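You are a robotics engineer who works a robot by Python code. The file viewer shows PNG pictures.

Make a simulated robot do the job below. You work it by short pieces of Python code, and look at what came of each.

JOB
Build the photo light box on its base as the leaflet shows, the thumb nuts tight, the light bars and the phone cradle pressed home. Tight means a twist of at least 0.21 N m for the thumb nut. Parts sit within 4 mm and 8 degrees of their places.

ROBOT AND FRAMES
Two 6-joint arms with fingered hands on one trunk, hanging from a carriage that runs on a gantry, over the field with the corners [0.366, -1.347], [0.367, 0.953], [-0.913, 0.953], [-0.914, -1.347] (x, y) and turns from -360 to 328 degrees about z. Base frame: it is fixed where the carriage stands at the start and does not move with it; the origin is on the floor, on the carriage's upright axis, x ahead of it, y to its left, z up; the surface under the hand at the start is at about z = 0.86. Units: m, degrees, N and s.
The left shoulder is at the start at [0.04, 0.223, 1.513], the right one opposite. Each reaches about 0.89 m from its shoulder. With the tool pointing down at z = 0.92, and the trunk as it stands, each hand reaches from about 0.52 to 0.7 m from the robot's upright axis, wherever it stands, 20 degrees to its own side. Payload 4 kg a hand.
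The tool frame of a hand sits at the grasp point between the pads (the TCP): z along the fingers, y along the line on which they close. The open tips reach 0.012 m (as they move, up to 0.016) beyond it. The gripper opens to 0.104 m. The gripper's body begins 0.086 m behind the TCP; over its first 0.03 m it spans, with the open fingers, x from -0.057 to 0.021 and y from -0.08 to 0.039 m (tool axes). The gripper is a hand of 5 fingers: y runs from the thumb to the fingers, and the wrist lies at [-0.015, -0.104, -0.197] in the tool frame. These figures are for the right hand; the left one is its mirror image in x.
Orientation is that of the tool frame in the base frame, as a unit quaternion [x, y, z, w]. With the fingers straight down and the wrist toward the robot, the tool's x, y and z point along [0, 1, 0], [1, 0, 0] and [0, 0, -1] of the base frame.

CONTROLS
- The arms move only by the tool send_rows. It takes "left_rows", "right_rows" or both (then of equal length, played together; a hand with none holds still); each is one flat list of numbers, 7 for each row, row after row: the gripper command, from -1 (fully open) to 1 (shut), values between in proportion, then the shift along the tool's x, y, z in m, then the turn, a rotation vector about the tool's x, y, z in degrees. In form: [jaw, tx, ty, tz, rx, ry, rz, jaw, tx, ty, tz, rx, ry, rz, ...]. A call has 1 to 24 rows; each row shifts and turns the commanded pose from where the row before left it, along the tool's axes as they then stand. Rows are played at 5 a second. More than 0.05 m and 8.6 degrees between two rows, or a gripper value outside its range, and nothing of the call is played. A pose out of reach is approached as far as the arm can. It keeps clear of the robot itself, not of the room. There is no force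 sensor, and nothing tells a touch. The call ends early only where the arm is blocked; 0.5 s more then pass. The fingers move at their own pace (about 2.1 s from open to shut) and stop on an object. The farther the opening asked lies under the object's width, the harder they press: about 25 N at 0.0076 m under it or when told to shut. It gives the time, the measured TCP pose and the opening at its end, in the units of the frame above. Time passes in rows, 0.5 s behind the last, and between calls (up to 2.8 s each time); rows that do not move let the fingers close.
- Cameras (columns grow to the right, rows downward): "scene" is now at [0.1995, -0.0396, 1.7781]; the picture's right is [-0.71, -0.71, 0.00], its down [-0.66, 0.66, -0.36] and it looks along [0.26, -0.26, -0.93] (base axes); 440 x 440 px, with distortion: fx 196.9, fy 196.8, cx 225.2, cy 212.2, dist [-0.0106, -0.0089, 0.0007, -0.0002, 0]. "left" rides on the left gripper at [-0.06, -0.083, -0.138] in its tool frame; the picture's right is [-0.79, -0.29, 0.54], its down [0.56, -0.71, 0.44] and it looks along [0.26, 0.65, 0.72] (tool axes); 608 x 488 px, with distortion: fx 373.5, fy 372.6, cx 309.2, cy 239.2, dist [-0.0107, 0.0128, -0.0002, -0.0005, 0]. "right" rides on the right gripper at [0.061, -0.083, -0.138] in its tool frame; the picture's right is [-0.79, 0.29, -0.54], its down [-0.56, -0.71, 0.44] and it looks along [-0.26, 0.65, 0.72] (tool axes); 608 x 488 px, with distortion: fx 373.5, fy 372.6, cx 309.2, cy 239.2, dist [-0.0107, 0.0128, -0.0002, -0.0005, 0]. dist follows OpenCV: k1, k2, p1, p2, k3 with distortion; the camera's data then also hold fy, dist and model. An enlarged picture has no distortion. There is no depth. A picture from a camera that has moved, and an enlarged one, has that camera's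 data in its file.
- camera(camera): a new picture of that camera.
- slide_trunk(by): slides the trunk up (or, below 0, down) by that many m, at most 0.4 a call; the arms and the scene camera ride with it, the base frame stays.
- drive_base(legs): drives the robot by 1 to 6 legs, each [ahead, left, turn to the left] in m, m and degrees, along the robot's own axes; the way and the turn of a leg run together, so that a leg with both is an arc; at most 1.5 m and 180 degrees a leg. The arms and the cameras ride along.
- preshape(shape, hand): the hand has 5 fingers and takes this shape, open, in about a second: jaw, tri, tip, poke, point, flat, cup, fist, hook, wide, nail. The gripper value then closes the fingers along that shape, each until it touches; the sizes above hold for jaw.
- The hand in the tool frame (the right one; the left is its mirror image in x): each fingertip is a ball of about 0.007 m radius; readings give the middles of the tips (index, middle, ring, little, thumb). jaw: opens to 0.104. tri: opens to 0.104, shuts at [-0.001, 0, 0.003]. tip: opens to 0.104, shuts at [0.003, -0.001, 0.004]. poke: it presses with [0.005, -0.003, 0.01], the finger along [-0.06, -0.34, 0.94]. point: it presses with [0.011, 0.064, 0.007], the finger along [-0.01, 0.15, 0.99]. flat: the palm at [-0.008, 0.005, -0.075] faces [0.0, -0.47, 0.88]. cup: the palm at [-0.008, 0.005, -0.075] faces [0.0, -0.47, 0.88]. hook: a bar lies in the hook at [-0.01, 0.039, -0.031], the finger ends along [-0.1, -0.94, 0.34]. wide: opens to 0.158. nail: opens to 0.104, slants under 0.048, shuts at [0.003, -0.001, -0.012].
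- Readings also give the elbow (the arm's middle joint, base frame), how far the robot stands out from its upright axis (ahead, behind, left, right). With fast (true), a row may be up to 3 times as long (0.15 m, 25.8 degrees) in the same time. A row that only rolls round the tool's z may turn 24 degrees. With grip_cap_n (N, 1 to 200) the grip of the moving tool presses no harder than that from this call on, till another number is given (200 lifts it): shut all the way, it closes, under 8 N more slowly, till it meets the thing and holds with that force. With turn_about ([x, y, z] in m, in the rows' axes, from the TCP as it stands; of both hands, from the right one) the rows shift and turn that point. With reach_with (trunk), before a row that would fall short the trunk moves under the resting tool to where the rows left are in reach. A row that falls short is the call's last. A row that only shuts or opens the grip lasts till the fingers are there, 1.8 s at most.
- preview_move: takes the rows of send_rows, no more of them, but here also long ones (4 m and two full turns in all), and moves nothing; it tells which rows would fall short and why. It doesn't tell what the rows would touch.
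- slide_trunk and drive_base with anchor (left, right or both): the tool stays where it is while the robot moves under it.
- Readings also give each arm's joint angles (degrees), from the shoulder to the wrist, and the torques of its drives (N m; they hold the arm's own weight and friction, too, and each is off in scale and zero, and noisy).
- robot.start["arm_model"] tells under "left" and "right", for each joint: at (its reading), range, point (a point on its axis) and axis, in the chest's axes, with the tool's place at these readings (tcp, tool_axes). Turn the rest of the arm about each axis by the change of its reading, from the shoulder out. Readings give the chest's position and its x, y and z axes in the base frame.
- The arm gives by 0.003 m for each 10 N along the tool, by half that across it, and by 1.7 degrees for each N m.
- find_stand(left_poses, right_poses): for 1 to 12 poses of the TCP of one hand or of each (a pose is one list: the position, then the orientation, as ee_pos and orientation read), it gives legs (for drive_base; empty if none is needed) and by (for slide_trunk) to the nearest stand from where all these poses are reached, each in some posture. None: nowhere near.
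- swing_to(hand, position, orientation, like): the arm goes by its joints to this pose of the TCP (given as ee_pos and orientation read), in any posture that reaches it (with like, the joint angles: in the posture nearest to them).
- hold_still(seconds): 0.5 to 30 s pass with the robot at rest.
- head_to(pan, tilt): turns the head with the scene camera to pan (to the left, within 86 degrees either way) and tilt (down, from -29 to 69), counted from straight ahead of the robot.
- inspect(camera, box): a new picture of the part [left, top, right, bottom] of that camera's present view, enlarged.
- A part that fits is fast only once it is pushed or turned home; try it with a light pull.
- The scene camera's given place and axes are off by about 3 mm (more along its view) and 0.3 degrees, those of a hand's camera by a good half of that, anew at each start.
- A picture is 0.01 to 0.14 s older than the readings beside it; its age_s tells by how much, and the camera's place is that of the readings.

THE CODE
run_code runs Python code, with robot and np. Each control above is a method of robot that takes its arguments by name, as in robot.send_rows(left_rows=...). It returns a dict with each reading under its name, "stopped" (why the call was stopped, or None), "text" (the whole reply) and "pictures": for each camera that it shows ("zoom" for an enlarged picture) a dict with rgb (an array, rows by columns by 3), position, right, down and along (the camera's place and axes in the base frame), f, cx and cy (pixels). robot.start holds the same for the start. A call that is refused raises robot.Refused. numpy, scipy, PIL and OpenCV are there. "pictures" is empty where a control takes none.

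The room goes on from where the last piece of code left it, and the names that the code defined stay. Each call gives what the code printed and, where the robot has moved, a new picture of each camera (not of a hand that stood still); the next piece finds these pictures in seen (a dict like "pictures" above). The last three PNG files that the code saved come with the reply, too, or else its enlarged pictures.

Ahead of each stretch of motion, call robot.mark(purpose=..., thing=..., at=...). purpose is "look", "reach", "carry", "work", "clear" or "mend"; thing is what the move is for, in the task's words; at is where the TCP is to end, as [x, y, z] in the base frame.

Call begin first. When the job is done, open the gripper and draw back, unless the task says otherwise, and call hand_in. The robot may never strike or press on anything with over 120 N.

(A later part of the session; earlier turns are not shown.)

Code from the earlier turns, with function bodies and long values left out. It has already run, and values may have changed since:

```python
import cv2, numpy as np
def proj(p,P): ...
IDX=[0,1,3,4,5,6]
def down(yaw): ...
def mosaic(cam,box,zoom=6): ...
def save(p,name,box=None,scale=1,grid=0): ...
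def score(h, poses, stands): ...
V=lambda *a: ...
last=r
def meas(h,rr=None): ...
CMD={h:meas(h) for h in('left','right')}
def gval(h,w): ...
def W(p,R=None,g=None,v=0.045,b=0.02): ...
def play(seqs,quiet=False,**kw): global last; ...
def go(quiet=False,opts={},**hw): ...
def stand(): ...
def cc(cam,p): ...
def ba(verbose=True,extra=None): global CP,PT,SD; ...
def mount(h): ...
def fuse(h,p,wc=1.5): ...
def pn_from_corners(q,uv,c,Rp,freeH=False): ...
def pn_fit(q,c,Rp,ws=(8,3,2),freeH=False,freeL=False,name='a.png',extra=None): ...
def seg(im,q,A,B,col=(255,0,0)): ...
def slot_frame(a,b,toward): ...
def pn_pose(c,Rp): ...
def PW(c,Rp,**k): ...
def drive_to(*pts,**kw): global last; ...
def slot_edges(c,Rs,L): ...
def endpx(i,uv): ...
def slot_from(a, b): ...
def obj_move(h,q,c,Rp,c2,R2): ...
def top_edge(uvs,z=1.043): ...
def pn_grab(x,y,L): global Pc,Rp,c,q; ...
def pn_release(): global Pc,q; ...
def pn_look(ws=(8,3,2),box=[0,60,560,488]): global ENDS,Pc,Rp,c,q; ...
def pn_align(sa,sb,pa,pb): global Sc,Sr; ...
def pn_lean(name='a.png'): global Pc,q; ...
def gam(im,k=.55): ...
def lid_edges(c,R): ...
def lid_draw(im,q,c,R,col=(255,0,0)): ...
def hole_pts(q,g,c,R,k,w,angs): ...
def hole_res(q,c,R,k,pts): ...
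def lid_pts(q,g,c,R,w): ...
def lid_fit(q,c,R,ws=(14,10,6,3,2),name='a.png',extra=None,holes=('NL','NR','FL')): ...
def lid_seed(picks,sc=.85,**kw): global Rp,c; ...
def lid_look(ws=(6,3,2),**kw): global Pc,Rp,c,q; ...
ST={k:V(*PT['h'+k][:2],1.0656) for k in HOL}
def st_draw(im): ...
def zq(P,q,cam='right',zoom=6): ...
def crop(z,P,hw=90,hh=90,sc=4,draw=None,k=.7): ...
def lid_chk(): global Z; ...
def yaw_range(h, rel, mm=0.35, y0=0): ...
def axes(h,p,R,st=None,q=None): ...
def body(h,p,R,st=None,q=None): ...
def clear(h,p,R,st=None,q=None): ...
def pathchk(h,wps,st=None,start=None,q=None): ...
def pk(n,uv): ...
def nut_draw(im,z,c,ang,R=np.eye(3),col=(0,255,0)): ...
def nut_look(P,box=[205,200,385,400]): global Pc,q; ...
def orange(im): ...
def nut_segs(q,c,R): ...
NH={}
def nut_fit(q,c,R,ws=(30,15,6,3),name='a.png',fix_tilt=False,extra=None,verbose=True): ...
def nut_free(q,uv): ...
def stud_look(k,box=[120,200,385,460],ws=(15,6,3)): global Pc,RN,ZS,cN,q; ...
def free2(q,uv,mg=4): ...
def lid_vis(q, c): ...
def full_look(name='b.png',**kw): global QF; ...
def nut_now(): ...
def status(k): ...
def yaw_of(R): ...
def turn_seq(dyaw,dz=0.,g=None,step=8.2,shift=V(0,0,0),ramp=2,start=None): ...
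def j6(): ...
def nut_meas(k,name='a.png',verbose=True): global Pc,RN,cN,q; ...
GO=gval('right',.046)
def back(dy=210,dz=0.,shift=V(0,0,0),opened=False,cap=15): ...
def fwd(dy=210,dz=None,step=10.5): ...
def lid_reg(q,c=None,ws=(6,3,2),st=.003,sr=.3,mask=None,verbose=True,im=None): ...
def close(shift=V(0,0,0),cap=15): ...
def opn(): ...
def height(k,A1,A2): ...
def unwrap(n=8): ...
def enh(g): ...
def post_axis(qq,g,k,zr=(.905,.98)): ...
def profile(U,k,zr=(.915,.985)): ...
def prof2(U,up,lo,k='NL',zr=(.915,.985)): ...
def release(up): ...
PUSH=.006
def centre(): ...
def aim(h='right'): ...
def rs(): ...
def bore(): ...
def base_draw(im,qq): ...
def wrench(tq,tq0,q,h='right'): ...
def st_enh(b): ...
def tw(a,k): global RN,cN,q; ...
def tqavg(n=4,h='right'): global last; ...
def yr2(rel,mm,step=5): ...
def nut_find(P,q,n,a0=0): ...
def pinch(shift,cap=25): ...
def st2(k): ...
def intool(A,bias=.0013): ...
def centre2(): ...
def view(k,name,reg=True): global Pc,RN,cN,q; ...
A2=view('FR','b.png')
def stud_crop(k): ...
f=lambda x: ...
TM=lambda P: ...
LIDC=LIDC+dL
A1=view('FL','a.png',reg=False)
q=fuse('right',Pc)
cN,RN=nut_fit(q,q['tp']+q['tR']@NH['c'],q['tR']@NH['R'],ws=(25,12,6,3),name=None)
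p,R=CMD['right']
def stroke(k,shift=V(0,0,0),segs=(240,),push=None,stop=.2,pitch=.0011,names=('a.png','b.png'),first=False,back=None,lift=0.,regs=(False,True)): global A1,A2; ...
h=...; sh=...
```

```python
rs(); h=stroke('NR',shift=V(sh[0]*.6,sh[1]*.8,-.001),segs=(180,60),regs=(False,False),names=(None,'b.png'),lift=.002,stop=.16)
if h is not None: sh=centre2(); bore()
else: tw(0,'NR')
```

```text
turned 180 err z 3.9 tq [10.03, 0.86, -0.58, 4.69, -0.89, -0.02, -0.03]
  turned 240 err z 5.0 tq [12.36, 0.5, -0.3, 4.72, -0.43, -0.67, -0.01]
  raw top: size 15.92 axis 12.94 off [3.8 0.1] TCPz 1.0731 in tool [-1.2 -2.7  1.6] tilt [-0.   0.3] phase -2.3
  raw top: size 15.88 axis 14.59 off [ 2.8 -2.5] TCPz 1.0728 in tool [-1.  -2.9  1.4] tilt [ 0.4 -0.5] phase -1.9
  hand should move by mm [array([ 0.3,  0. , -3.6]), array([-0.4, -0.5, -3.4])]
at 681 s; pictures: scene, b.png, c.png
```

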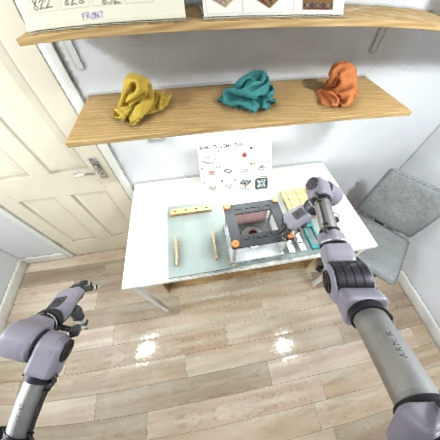

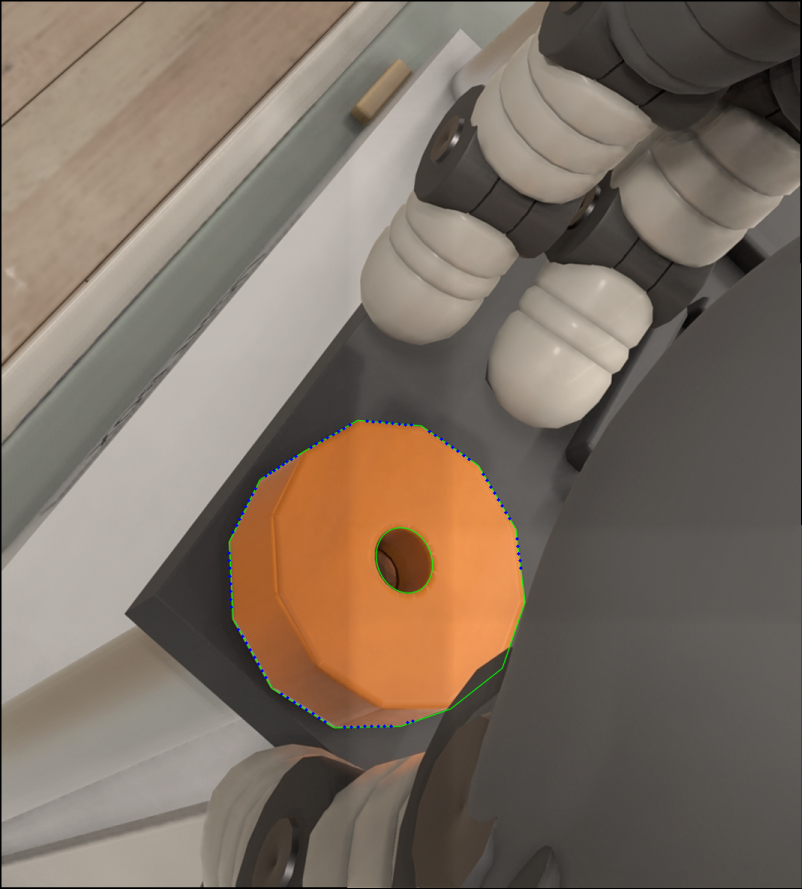

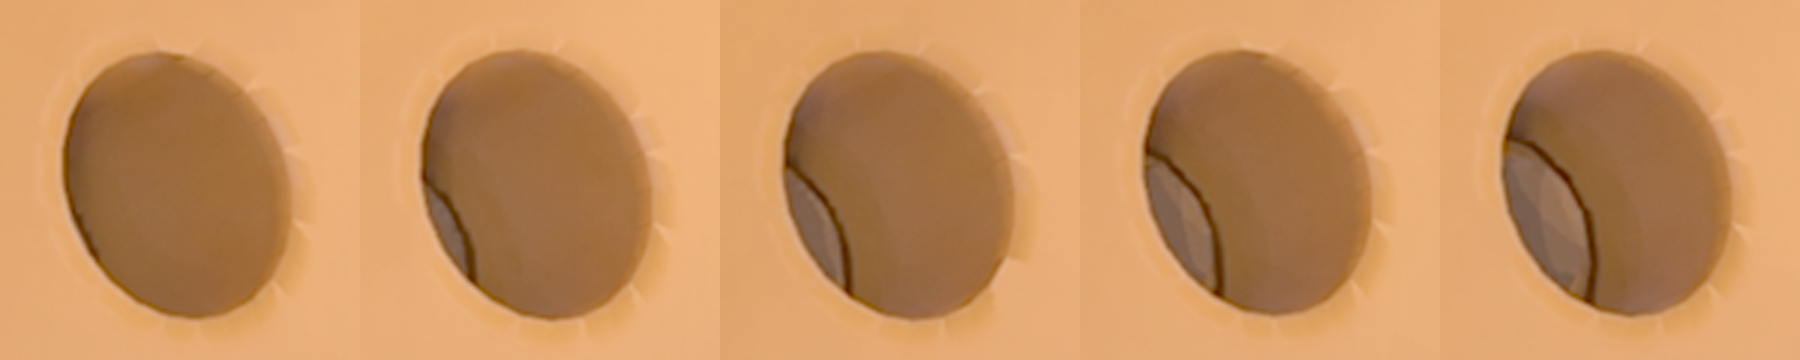

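```python
rs(); close(V(0,-.0002,-.002),cap=25)
def lag():
    global q,cN,RN
    P_=mosaic('right',[205,200,385,400],6); q=fuse('right',P_); cN,RN=nut_fit(q,q['tp']+q['tR']@NH['c'],q['tR']@NH['R'],ws=(25,12,6,3),verbose=False)
    ph=np.degrees(np.arctan2(*(down(0)@NH['R'])[[1,0],0])); print('  phase %.1f'%ph,'in tool',(NH['c']*1000).round(1),'TCPz %.4f'%q['tp'][2],'tq',last['right_joint torques'],'tips z',np.array(last['right_fingertips'])[[0,1,4],2]); return ph
NH['c']=V(-.0015,-.0025,-.002); done=0
for i,a in enumerate((70,25,20,20)):
    s=turn_seq(-a,dz=-a/360*.001,step=10,g=1.,ramp=2 if i==0 else 1,start=(CMD['right'][0]-V(0,0,.0055 if i==0 else 0),CMD['right'][1]))
    if i==0: p,R=CMD['right']; s=[(p-V(0,0,.003),R,1.)]+s
    play({'right':s},quiet=True); done+=a; print(done); ph=lag(); t=last['right_joint torques']
    if ph>3.5 or abs(t[5])>1.2 or abs(t[6])>.15: break
```

```text
70
  phase 2.5 in tool [-1.  -2.8 -2.8] TCPz 1.0682 tq [8.17, 3.04, -0.54, 4.09, -0.47, 1.12, 0.03] tips z [0.003  0.0029 0.0027]
95
  phase 5.1 in tool [-1.4 -2.9 -2.8] TCPz 1.0682 tq [7.72, 2.46, -0.77, 4.28, -0.54, 1.2, 0.18] tips z [0.003  0.0029 0.0019]
at 686 s; pictures: scene, right, a.png
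```

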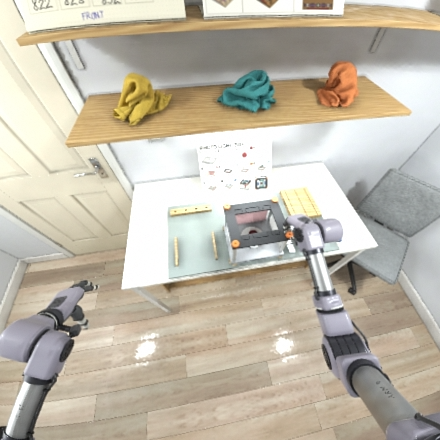

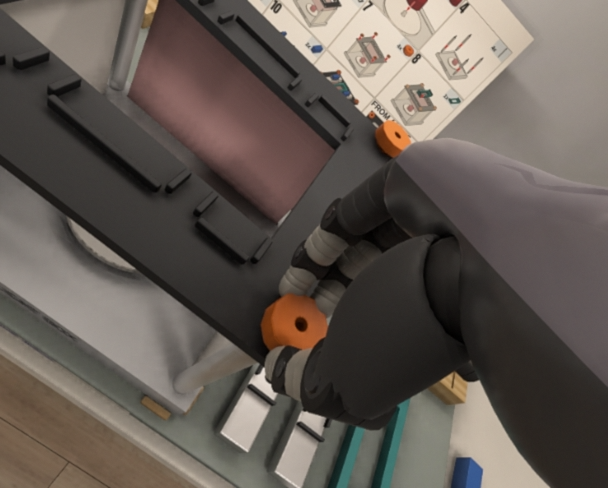

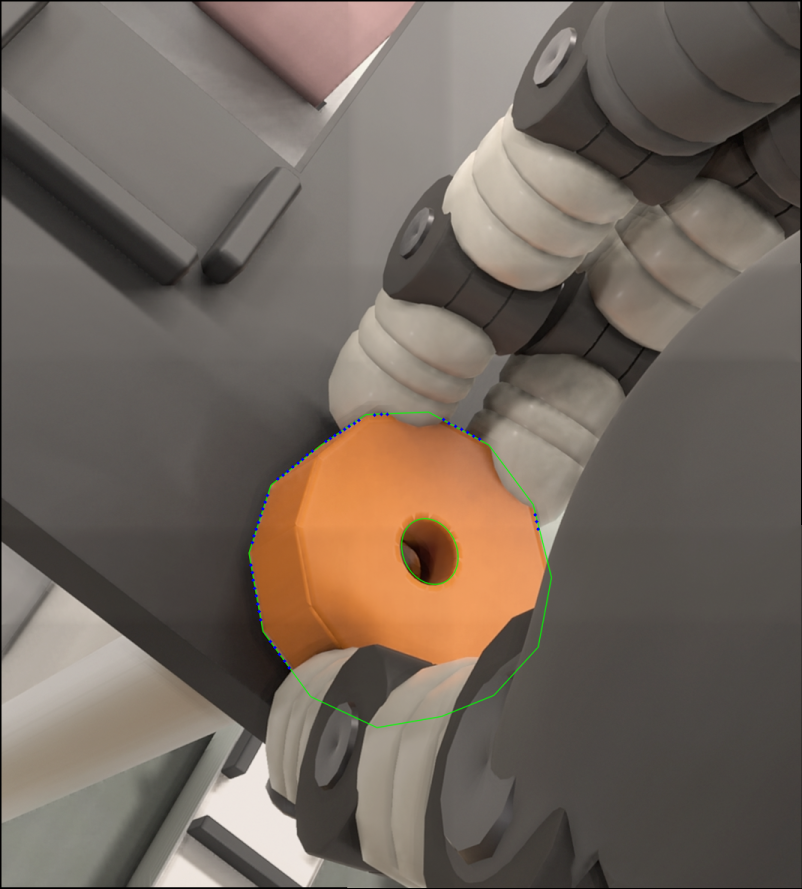

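```python
for a in (15,12):
    play({'right':turn_seq(-a,step=6,g=1.,ramp=1)},quiet=True); ph=lag(); t=last['right_joint torques']
    if ph>10 or abs(t[5]-.8)>1.2 or t[6]>.33: break
```

```text
phase 4.7 in tool [-1.  -3.  -2.8] TCPz 1.0676 tq [7.71, 2.63, -0.36, 4.04, -0.87, 0.97, 0.17] tips z [0.003  0.0029 0.0023]
  phase 5.9 in tool [-1.2 -2.9 -2.6] TCPz 1.0675 tq [8.1, 2.11, -0.26, 4.05, -0.79, 0.74, 0.3] tips z [0.003  0.0029 0.0023]
at 688 s; pictures: scene, right, a.png
```

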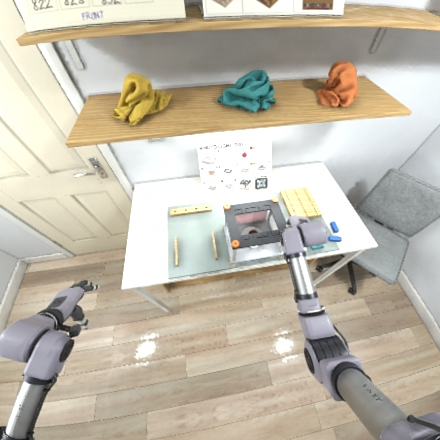

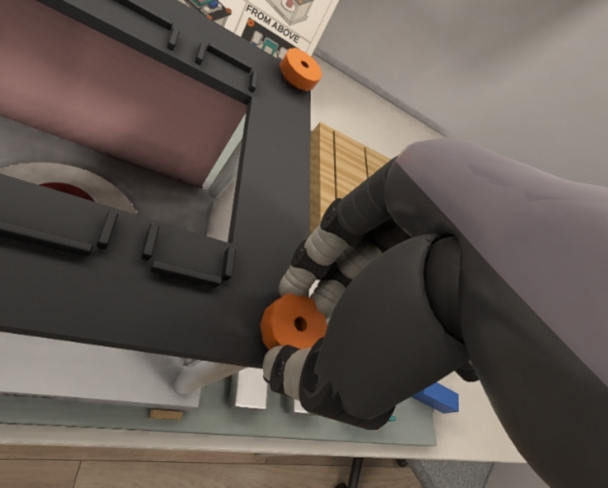

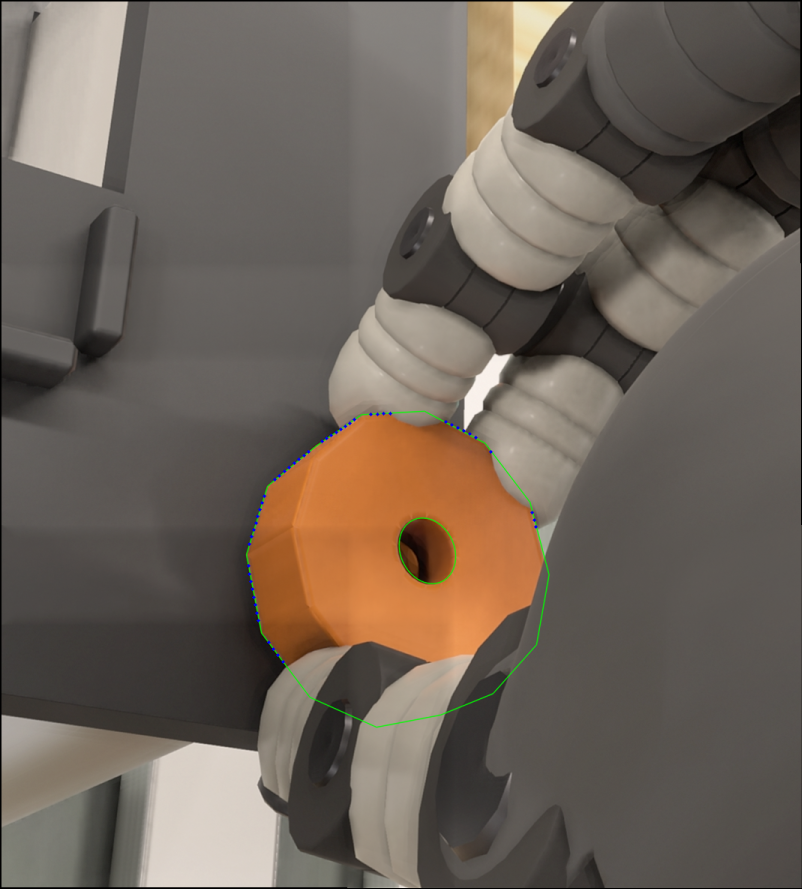

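```python
play({'right':turn_seq(-8,step=4,g=1.,ramp=1)},quiet=True); ph=lag()
tqe=tqavg(3); qj=np.array(last['right_joint angles'])[IDX]
rs(); p,R=CMD['right']; up=meas('right')[0][2]-p[2]+.005
robot.mark(purpose='clear',thing='thumb nut',at=[float(x) for x in p+V(0,0,up)])
release(up); tqf=tqavg(2); print(wrench(tqe,tqf,qj))
A1=view('NR','a.png',reg=False); full_look()
```

```text
phase 6.4 in tool [-1.3 -2.6 -2.4] TCPz 1.0675 tq [7.68, 1.2, -0.55, 4.09, -0.87, 0.4, 0.31] tips z [0.003  0.0029 0.0023]
[[ 7.68  1.2  -0.55  4.09 -0.87  0.4   0.31]
 [ 7.58  1.34 -0.03  4.18 -0.69  0.35  0.28]
 [ 7.6   1.78 -0.23  4.25 -0.67  0.32  0.31]]
[[ 9.84  2.01 -0.22  7.36 -1.09  0.89 -0.01]
 [10.02  1.72 -0.27  7.65 -1.05  0.98  0.01]]
(array([ 1.63, -1.05, -7.29, -0.44]), array([0.74, 0.59, 0.85, 0.05]))
  raw top: size 16.37 axis 15.55 off [2.8 0.1] TCPz 1.0737 in tool [-1.  -2.3  1.7] tilt [-0.4 -0.1] phase 6.5
reg: TCP shift mm [-1.5 -0.2 -0.2] rot [-0.28  0.2  -0.39] res 0.26 0.51 [19, 21, 38, 37, 37, 29, 60, 60]
at 693 s; pictures: scene, right, a.png, b.png
```

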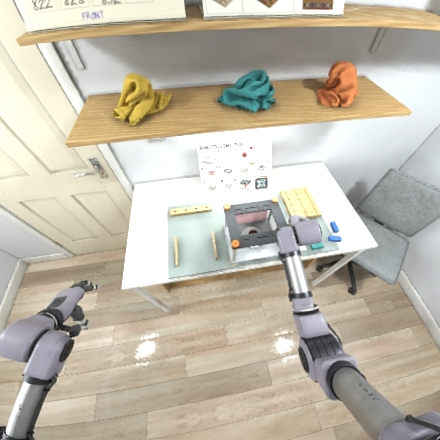

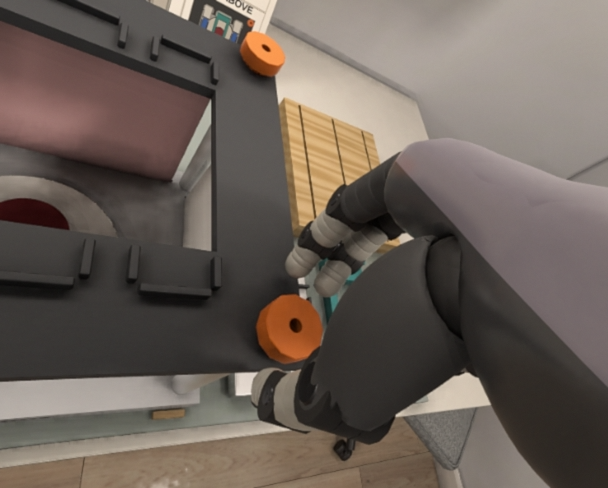

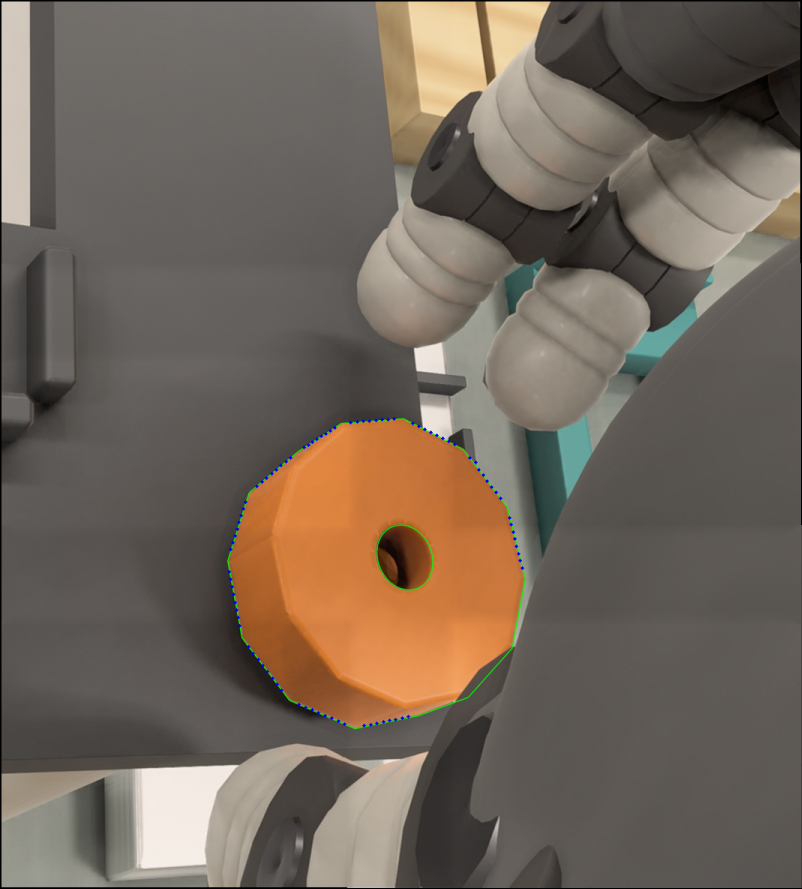

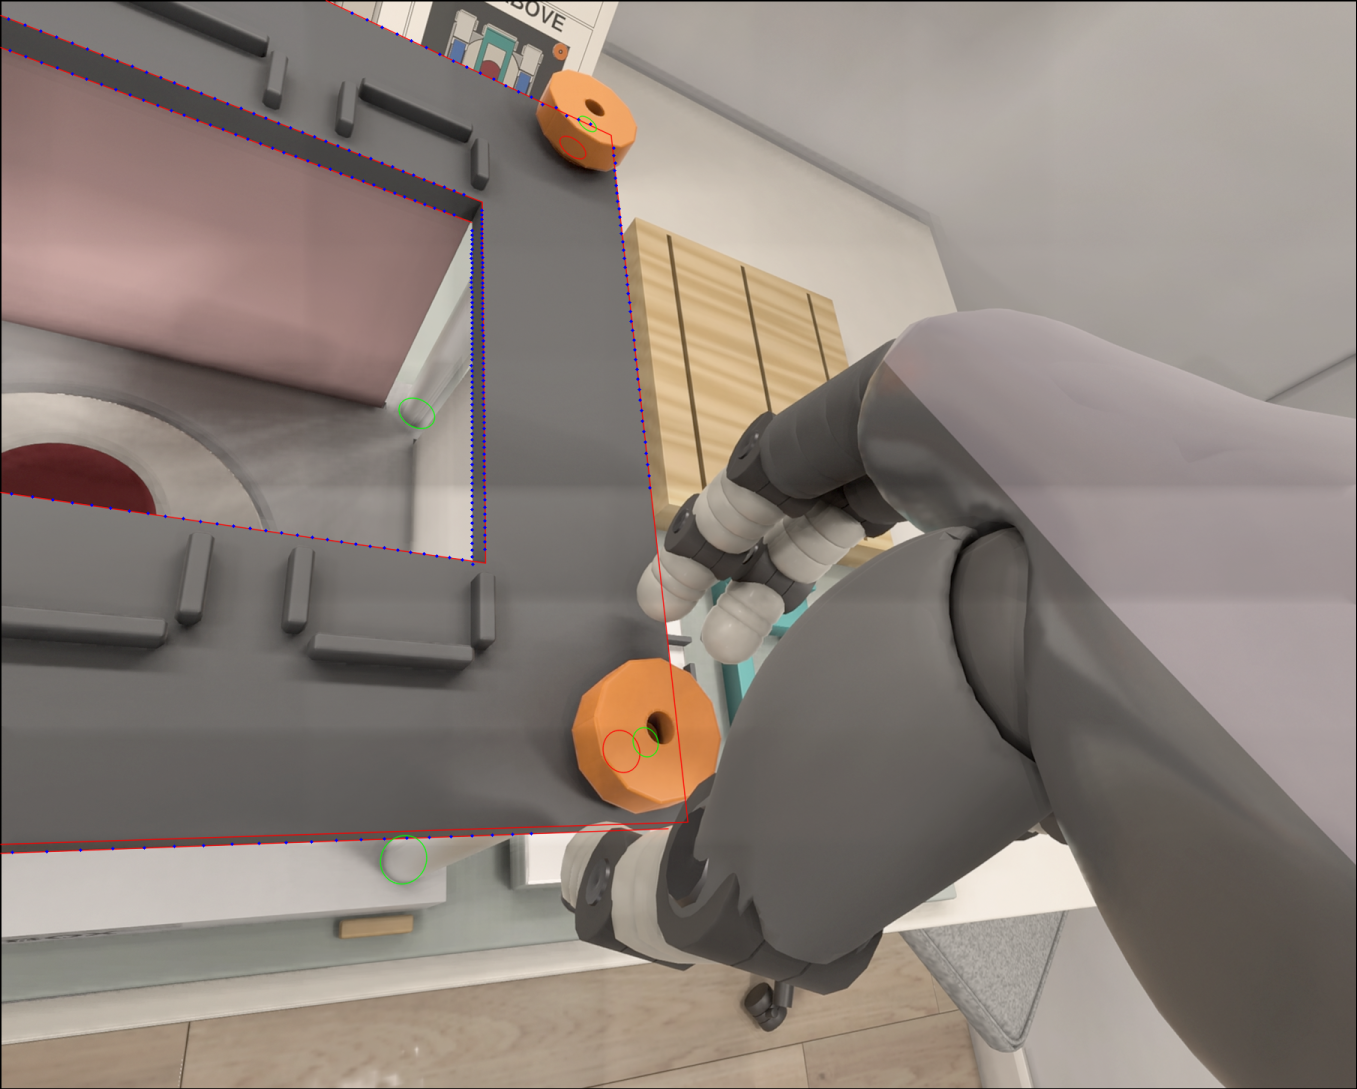

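```python
def rect(q,c,z,xr,yr,res=.0001,R=np.eye(3),k=.7):
    # top view: x up, y left
    xs=np.arange(xr[1],xr[0],-res); ys=np.arange(yr[1],yr[0],-res); X,Y=np.meshgrid(xs,ys,indexing='ij')
    P=c+np.stack([X,Y,np.full_like(X,z)],-1).reshape(-1,3)@R.T; uv=proj(q,P).reshape(*X.shape,2).astype(np.float32)
    im=cv2.remap(gam(q['rgb'],k),uv[...,0],uv[...,1],cv2.INTER_CUBIC)
    for x in np.arange(np.ceil(xr[0]*200)/200,xr[1],.005):
        r=int(round((xr[1]-x)/res)); cv2.line(im,(0,r),(14,r),(255,0,0),1); cv2.putText(im,'%d'%round(x*1000),(16,r+4),0,.4,(255,0,0),1)
    for y in np.arange(np.ceil(yr[0]*200)/200,yr[1],.005):
        r=int(round((yr[1]-y)/res)); cv2.line(im,(r,0),(r,14),(255,0,0),1); cv2.putText(im,'%d'%round(y*1000),(r-10,26),0,.4,(255,0,0),1)
    return im
Pc=mosaic('right',[0,0,260,330],6); qq={**Pc,**{a:QF[a] for a in('position','right','down','along','tp','tR')}}; QNR=qq
print(qq['position']-LIDC)
save(np.vstack([rect(qq,LIDC,z,(-.09,-.05),(-.095,.0),res=.00007) for z in (0,.005)]),'a.png')
save(np.vstack([rect(qq,LIDC,z,(.05,.09),(-.095,.0),res=.00007) for z in (0,.005)]),'b.png')
```

```text
[-0.1348 -0.0242  0.1561]
at 693 s; pictures: a.png, b.png
```

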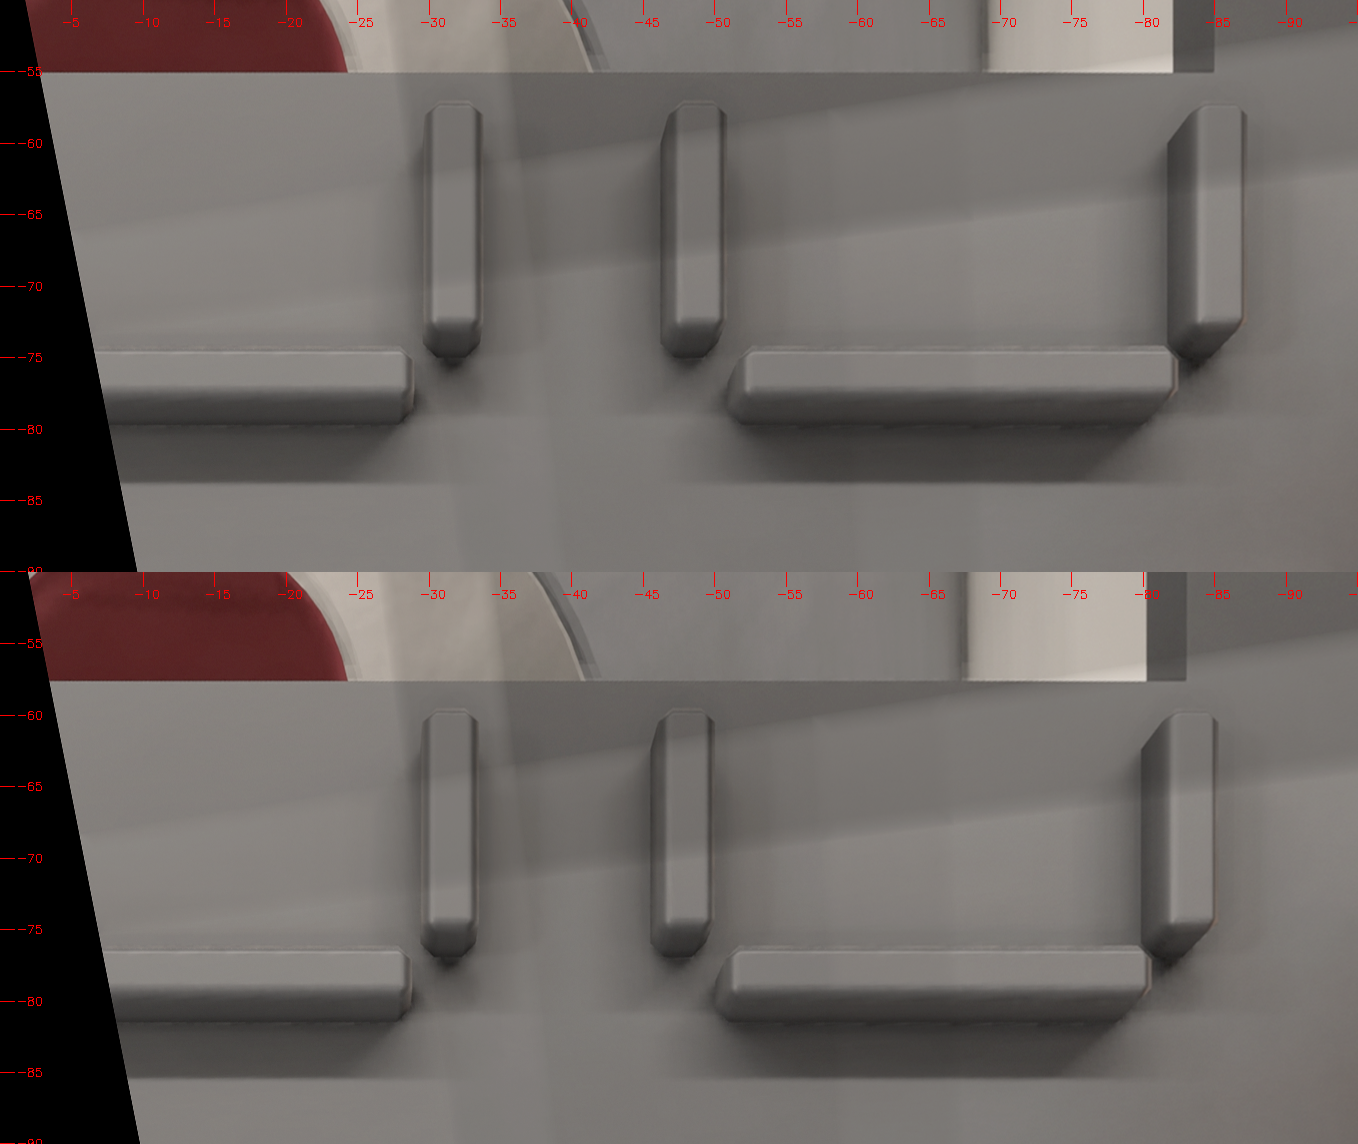

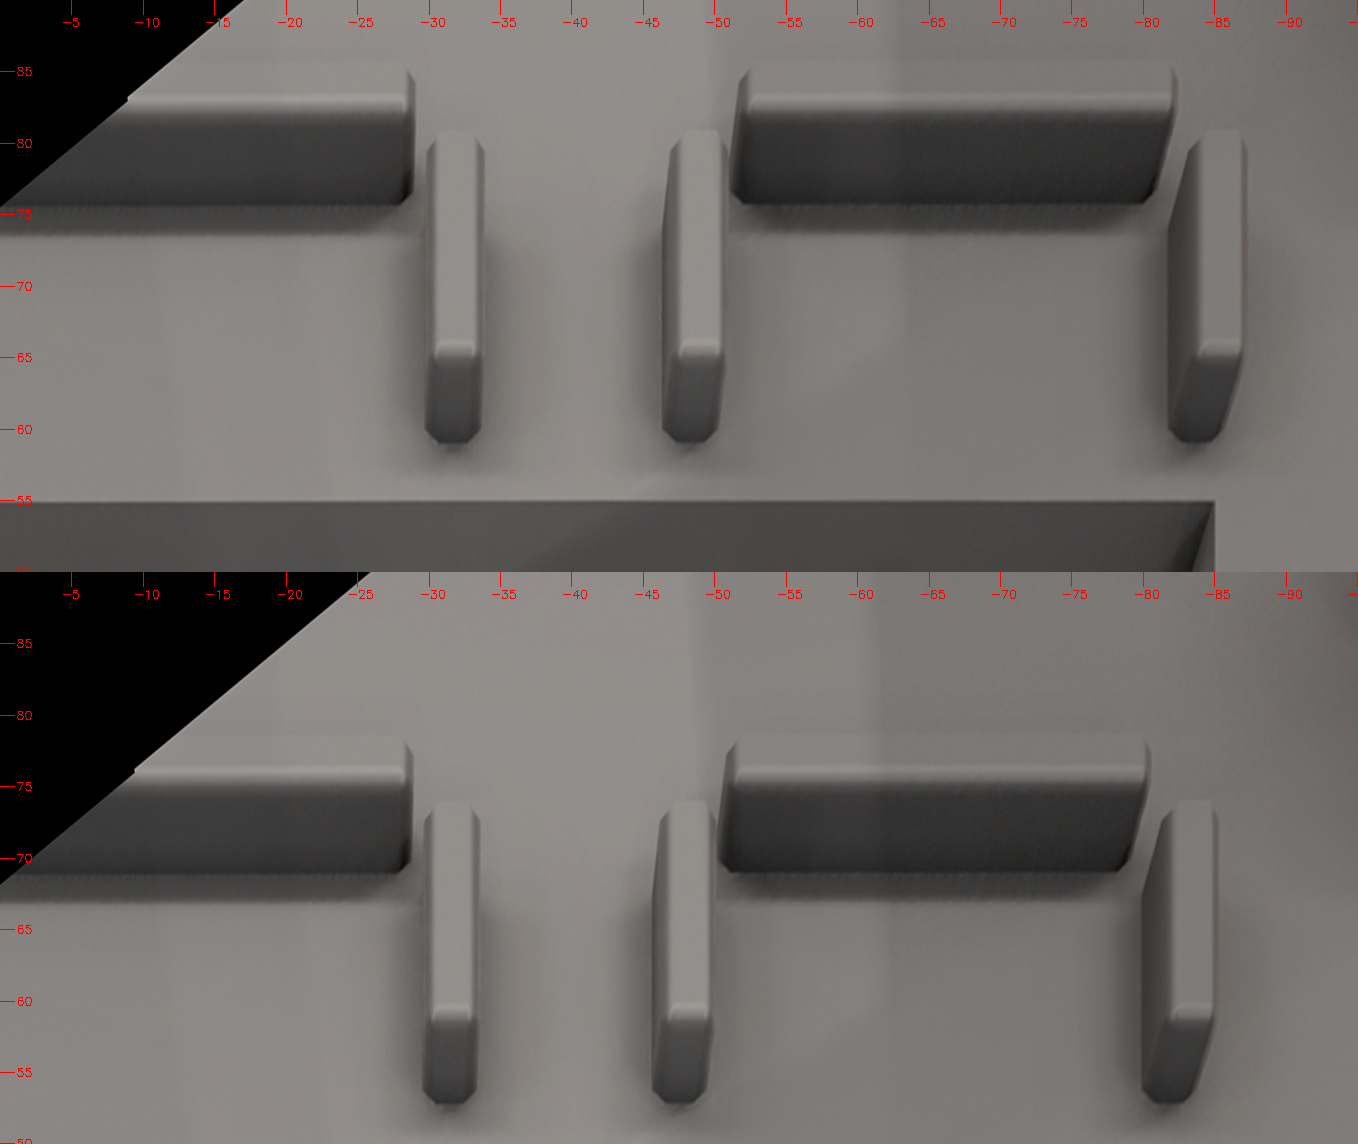

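```python
CRP=np.mean([PT[k] for k in('twFL','twFR','twNL','twNR')],0); print(CRP)
LC=LIDC+V(.0017,-.0002,0)
G=np.array([[x,y,hd,1.513] for x in np.arange(-.40,-.1,.02) for y in np.arange(-.36,.1,.02) for hd in (0.,)])
def sc(poses,G=G): return score('right',poses,G)
up=lambda P,z:V(P[0],P[1],z)
R90=down(90)
m1=sc([(up(CRP,1.10),R90),(up(CRP,.885),R90)]); m2=sc([(up(LC,1.10),R90),(up(LC,1.062),R90)])
xs=np.unique(G[:,0]); ys=np.unique(G[:,1])
np.set_printoptions(linewidth=220)
print(ys.round(2))
for m in (m1,m2):
    M=m.reshape(len(xs),len(ys))
    for x,r in zip(xs,M): print('%.2f'%x,' '.join('%4.1f'%v if v>0 else '   .' for v in r))
    print()
```

```text
[ 0.2119 -0.6333  0.8867]
[-0.36 -0.34 -0.32 -0.3  -0.28 -0.26 -0.24 -0.22 -0.2  -0.18 -0.16 -0.14 -0.12 -0.1  -0.08 -0.06 -0.04 -0.02  0.    0.02  0.04  0.06  0.08]
-0.40    .    .    .    .    .    .    .    .    .    .    .    .    .    .    .    .    .    .    .    .    .    .    .
-0.38    .    .    .    .    .    .    .    .    .    .    .    .    .    .    .    .    .    .    .    .    .    .    .
-0.36    .    .    .    .    .    .    .    .    .    .    .    .    .    .    .    .    .    .    .    .    .    .    .
-0.34    .    .    .    .    .    .    .    .    .    .    .    .    .    .    .    .    .    .    .    .    .    .    .
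-0.32    .    .    .    .    .    .    .    .    .    .    .    .    .    .    .    .    .    .    .    .    .    .    .
-0.30    .    .    .    .    .    .    .    .    .    .    .    .    .    .    .    .    .    .    .    .    .    .    .
-0.28  0.3  0.4  0.2    .    .    .    .    .    .    .    .    .    .    .    .    .    .    .    .    .    .    .    .
-0.26  0.3  0.4  0.5  0.5  0.3    .    .    .    .    .    .    .    .    .    .    .    .    .    .    .    .    .    .
-0.24  0.4  0.5  0.6  0.6  0.7  0.6  0.1    .    .    .    .    .    .    .    .    .    .    .    .    .    .    .    .
-0.22  0.5  0.6  0.7  0.8  0.8  0.9  0.7  0.4    .    .    .    .    .    .    .    .    .    .    .    .    .    .    .
-0.20  0.6  0.7  0.8  0.9  1.0  1.1  1.0  0.8  0.5    .    .    .    .    .    .    .    .    .    .    .    .    .    .
-0.18  0.7  0.9  1.0  1.2  1.3  1.3  1.2  1.0  0.8  0.6    .    .    .    .    .    .    .    .    .    .    .    .    .
-0.16  0.9  1.1  1.3  1.4  1.3  1.3  1.2  1.2  1.0  0.8  0.6    .    .    .    .    .    .    .    .    .    .    .    .
-0.14  1.1  1.3  1.3  1.2  1.2  1.1  1.1  1.0  1.0  1.0  0.8  0.5    .    .    .    .    .    .    .    .    .    .    .
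-0.12  1.2  1.2  1.1  1.0  1.0  0.9  0.9  0.8  0.8  0.8  0.8  0.8  0.5    .    .    .    .    .    .    .    .    .    .
-0.10  0.9  1.0  0.9  0.9  0.8  0.7  0.6  0.5  0.5  0.5  0.5  0.5  0.6  0.4    .    .    .    .    .    .    .    .    .

-0.40    .    .    .    .    .    .    .    .    .    .    .    .    .    .    .    .    .    .    .    .    .    .    .
-0.38    .    .  0.3  0.5  0.6  0.7  0.7  0.8  0.8  0.8  0.7  0.7  0.6  0.5  0.4  0.1    .    .    .    .    .    .    .
-0.36  0.1  0.2  0.4  0.5  0.6  0.8  0.9  1.0  1.0  1.0  0.9  0.9  0.9  0.8  0.8  0.8  0.7  0.6  0.3    .    .    .    .
-0.34  0.0  0.2  0.3  0.4  0.6  0.7  0.8  0.9  0.8  0.8  0.7  0.7  0.7  0.7  0.6  0.6  0.6  0.7  0.7  0.7  0.5    .    .
-0.32    .  0.1  0.2  0.3  0.5  0.6  0.7  0.7  0.6  0.6  0.6  0.5  0.5  0.5  0.5  0.5  0.5  0.5  0.5  0.5  0.6  0.6  0.5
-0.30    .    .  0.1  0.2  0.4  0.6  0.6  0.5  0.5  0.4  0.4  0.4  0.4  0.4  0.4  0.4  0.4  0.4  0.5  0.5  0.5  0.5  0.5
-0.28    .    .    .  0.2  0.3  0.5  0.4  0.4  0.3  0.3  0.3  0.3  0.3  0.3  0.3  0.3  0.4  0.4  0.4  0.4  0.4  0.4  0.4
-0.26    .    .    .  0.1  0.2  0.3  0.3  0.2  0.2  0.2  0.2  0.2  0.2  0.2  0.3  0.3  0.3  0.4  0.4  0.4  0.5  0.5  0.5
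-0.24    .    .    .    .  0.1  0.2  0.2  0.1  0.1  0.1  0.1  0.1  0.1  0.2  0.2  0.3  0.4  0.4  0.4  0.5  0.5  0.5  0.5
-0.22    .    .    .    .  0.0  0.1  0.0    .    .    .    .  0.0  0.1  0.2  0.2  0.3  0.4  0.5  0.5  0.6  0.6  0.6  0.6
-0.20    .    .    .    .    .    .    .    .    .    .    .    .  0.1  0.2  0.3  0.4  0.5  0.5  0.6  0.7  0.7  0.8  0.8
-0.18    .    .    .    .    .    .    .    .    .    .    .    .  0.0  0.2  0.3  0.4  0.5  0.7  0.8  0.9  0.9  1.0  1.0
-0.16    .    .    .    .    .    .    .    .    .    .    .    .  0.0  0.2  0.4  0.5  0.7  0.8  1.0  1.1  1.2  1.2  1.3
-0.14    .    .    .    .    .    .    .    .    .    .    .    .  0.1  0.3  0.5  0.7  0.8  1.0  1.2  1.3  1.4  1.3  1.3
-0.12    .    .    .    .    .    .    .    .    .    .    .    .  0.1  0.3  0.6  0.8  1.1  1.3  1.3  1.3  1.2  1.2  1.2
-0.10    .    .    .    .    .    .    .    .    .    .    .    .  0.2  0.4  0.7  1.0  1.3  1.2  1.2  1.1  1.1  1.0  1.0
at 693 s; pictures: none, as the robot has not moved
```

```python
rs(); p,R=CMD['right']; S=stand()
SP=np.array([-.22,-.28,.2,1.513]); rel=CRP[:2]-SP[:2]+V(.001,.001)
G78=gval('right',.078)
wps=[W(p+V(0,0,.026),R,GO,v=.02,b=.012),W((S[0]+rel[0],S[1]+rel[1],1.10),R90,G78)]
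r=pathchk('right',wps); print(r); assert r[1][0][0]>.02 and r[2]>.3
robot.mark(purpose='reach',thing='phone cradle',at=[float(CRP[0]),float(CRP[1]),.885])
go(right=wps)
drive_to(SP[:2]); rs()
Ms=cc('scene',mosaic('scene',[270,240,370,325],6)); save(gam(Ms['rgb'],1.1),'a.png',scale=1.8)
Pw=fuse('right',mosaic('right',[0,0,608,488],3)); save(gam(Pw['rgb'],.8),'b.png',scale=.75)
```

```text
(20, ((0.05, 'thumb', 'nNR'), array([ 0.15 , -0.435,  1.083])), 0.84)
["right joints allow a turn about the tool's z of: [190.0, -10.0]"]
right t 697.2 p [ 0.0103 -0.4463  1.0992] err mm [-1.2  0.4 -0.8] deg [-0.5 -0.2  0.1] open 0.0763 q [12.1, 36.0, 0.0, 100.7, 75.2, -102.4, -72.3] tq [8.39, 6.44, -0.55, 5.0, 0.01, 0.22, 0.08]
stand [-0.2207 -0.2794  0.2349  1.5127]
left [0.1947 0.1239 1.1004]
right [ 0.2131 -0.63    1.0994]
at 699 s; pictures: scene, right, left, a.png, b.png
```

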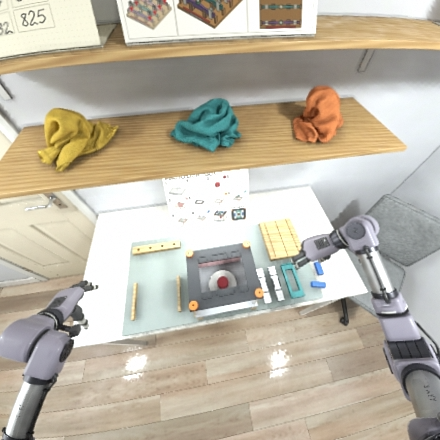

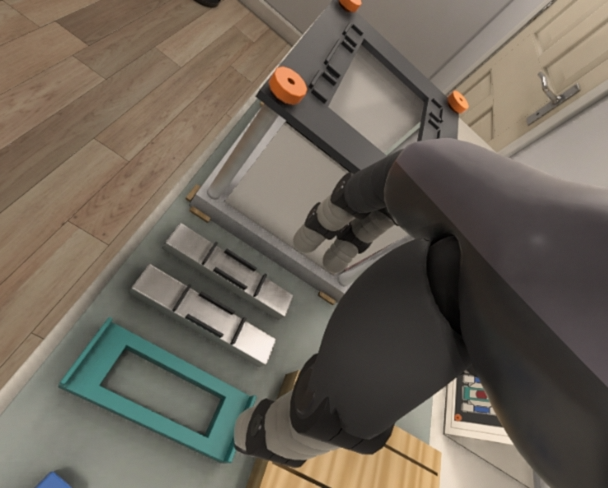

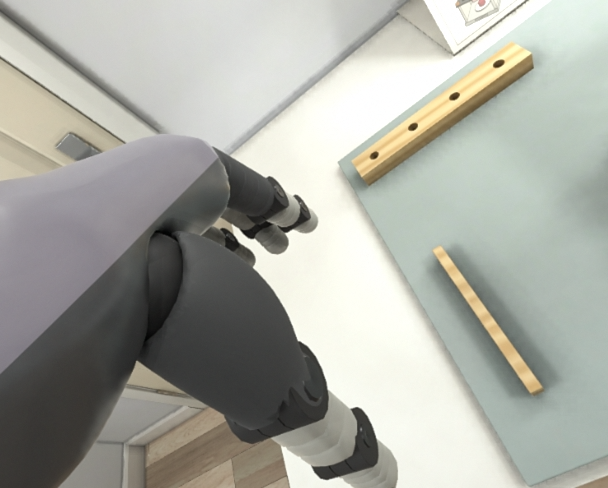

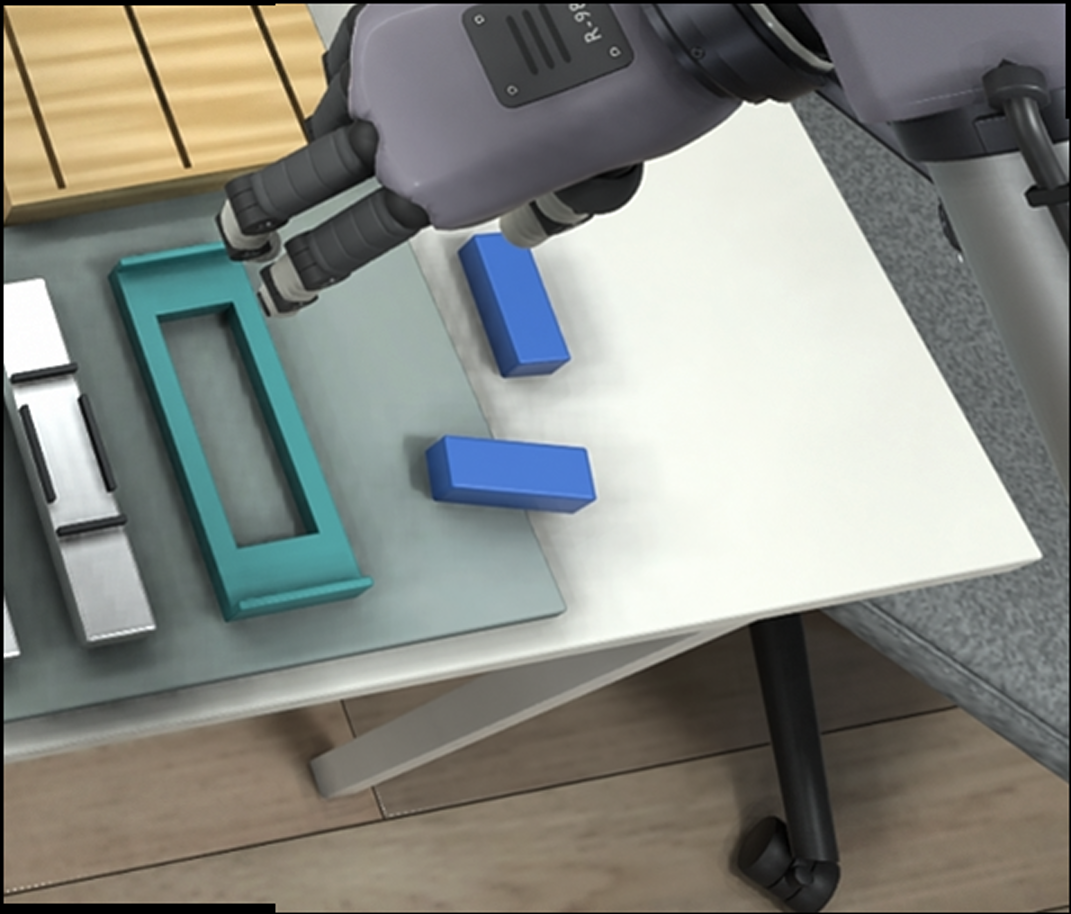

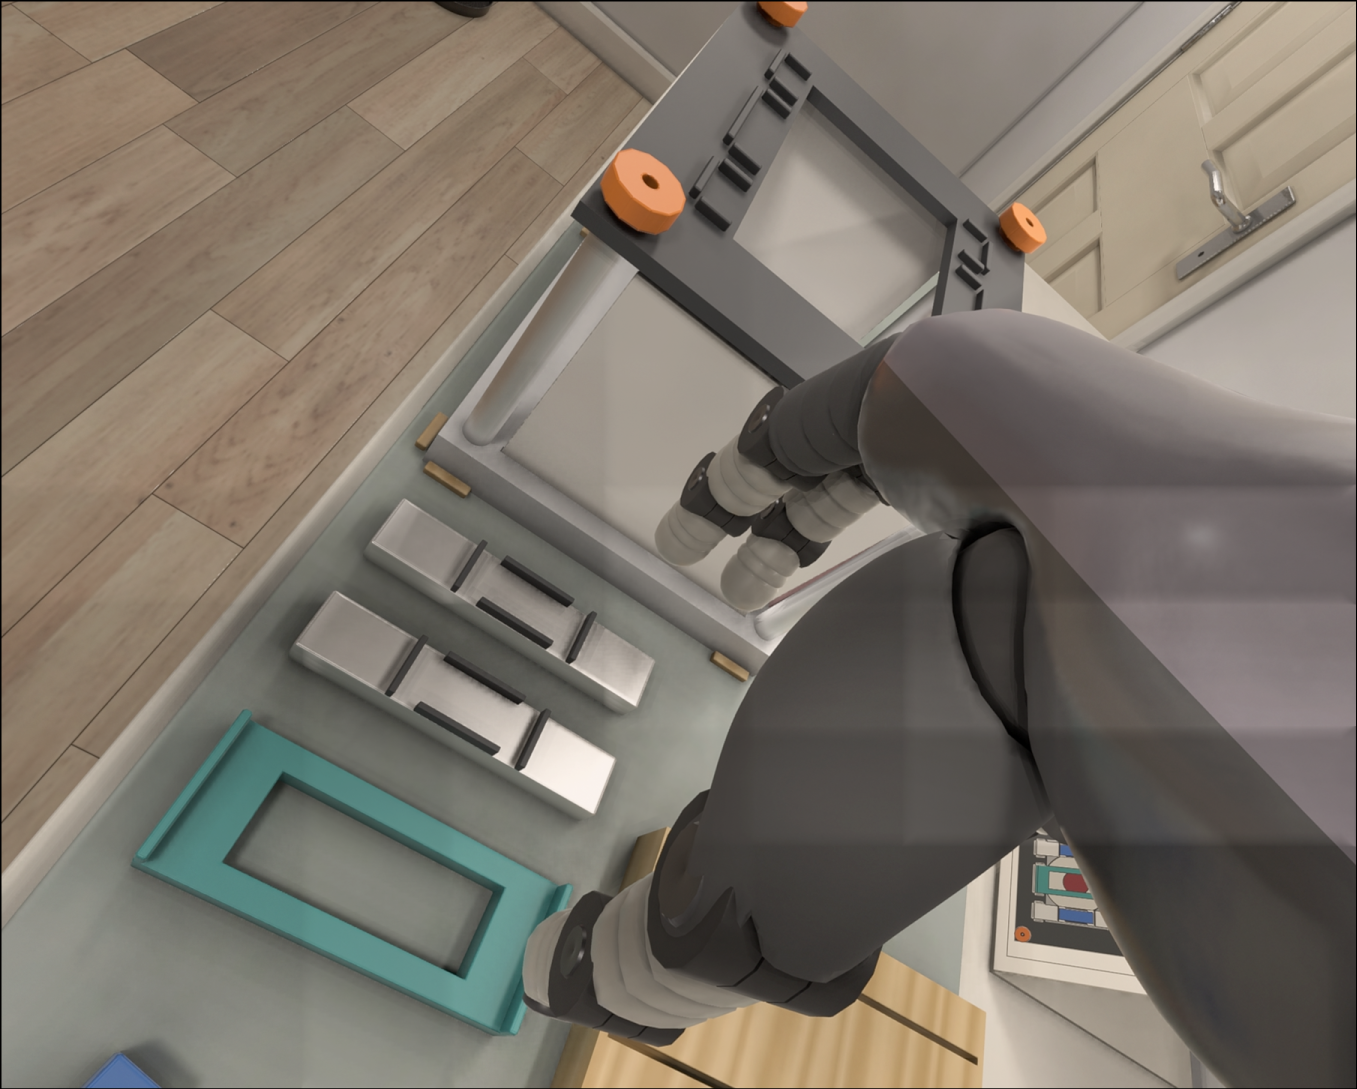

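```python
PH1=fuse('right',mosaic('right',[50,210,310,480],6)); MS1=cc('scene',mosaic('scene',[245,250,335,310],6))
print(PH1['position'],PH1['tp'],MS1['position'])
Cc=V(CRP[0],CRP[1],0)
a=rect(PH1,Cc,.8868,(-.085,.085),(-.04,.04),res=.00015,k=.8); b=rect(MS1,Cc,.8868,(-.085,.085),(-.04,.04),res=.00015,k=1.)
save(np.hstack([a,b]),'a.png')
Cb=V(CRP[0],-.527,0)
a=rect(PH1,Cb,.8888,(-.085,.085),(-.055,.055),res=.00015,k=1.); b=rect(MS1,Cb,.8888,(-.085,.085),(-.055,.055),res=.00015,k=1.3)
save(np.hstack([a,b]),'b.png')
```

```text
[ 0.1542 -0.7111  1.2385] [ 0.2132 -0.6305  1.0997] [ 0.0091 -0.2898  1.7928]
at 699 s; pictures: a.png, b.png
```

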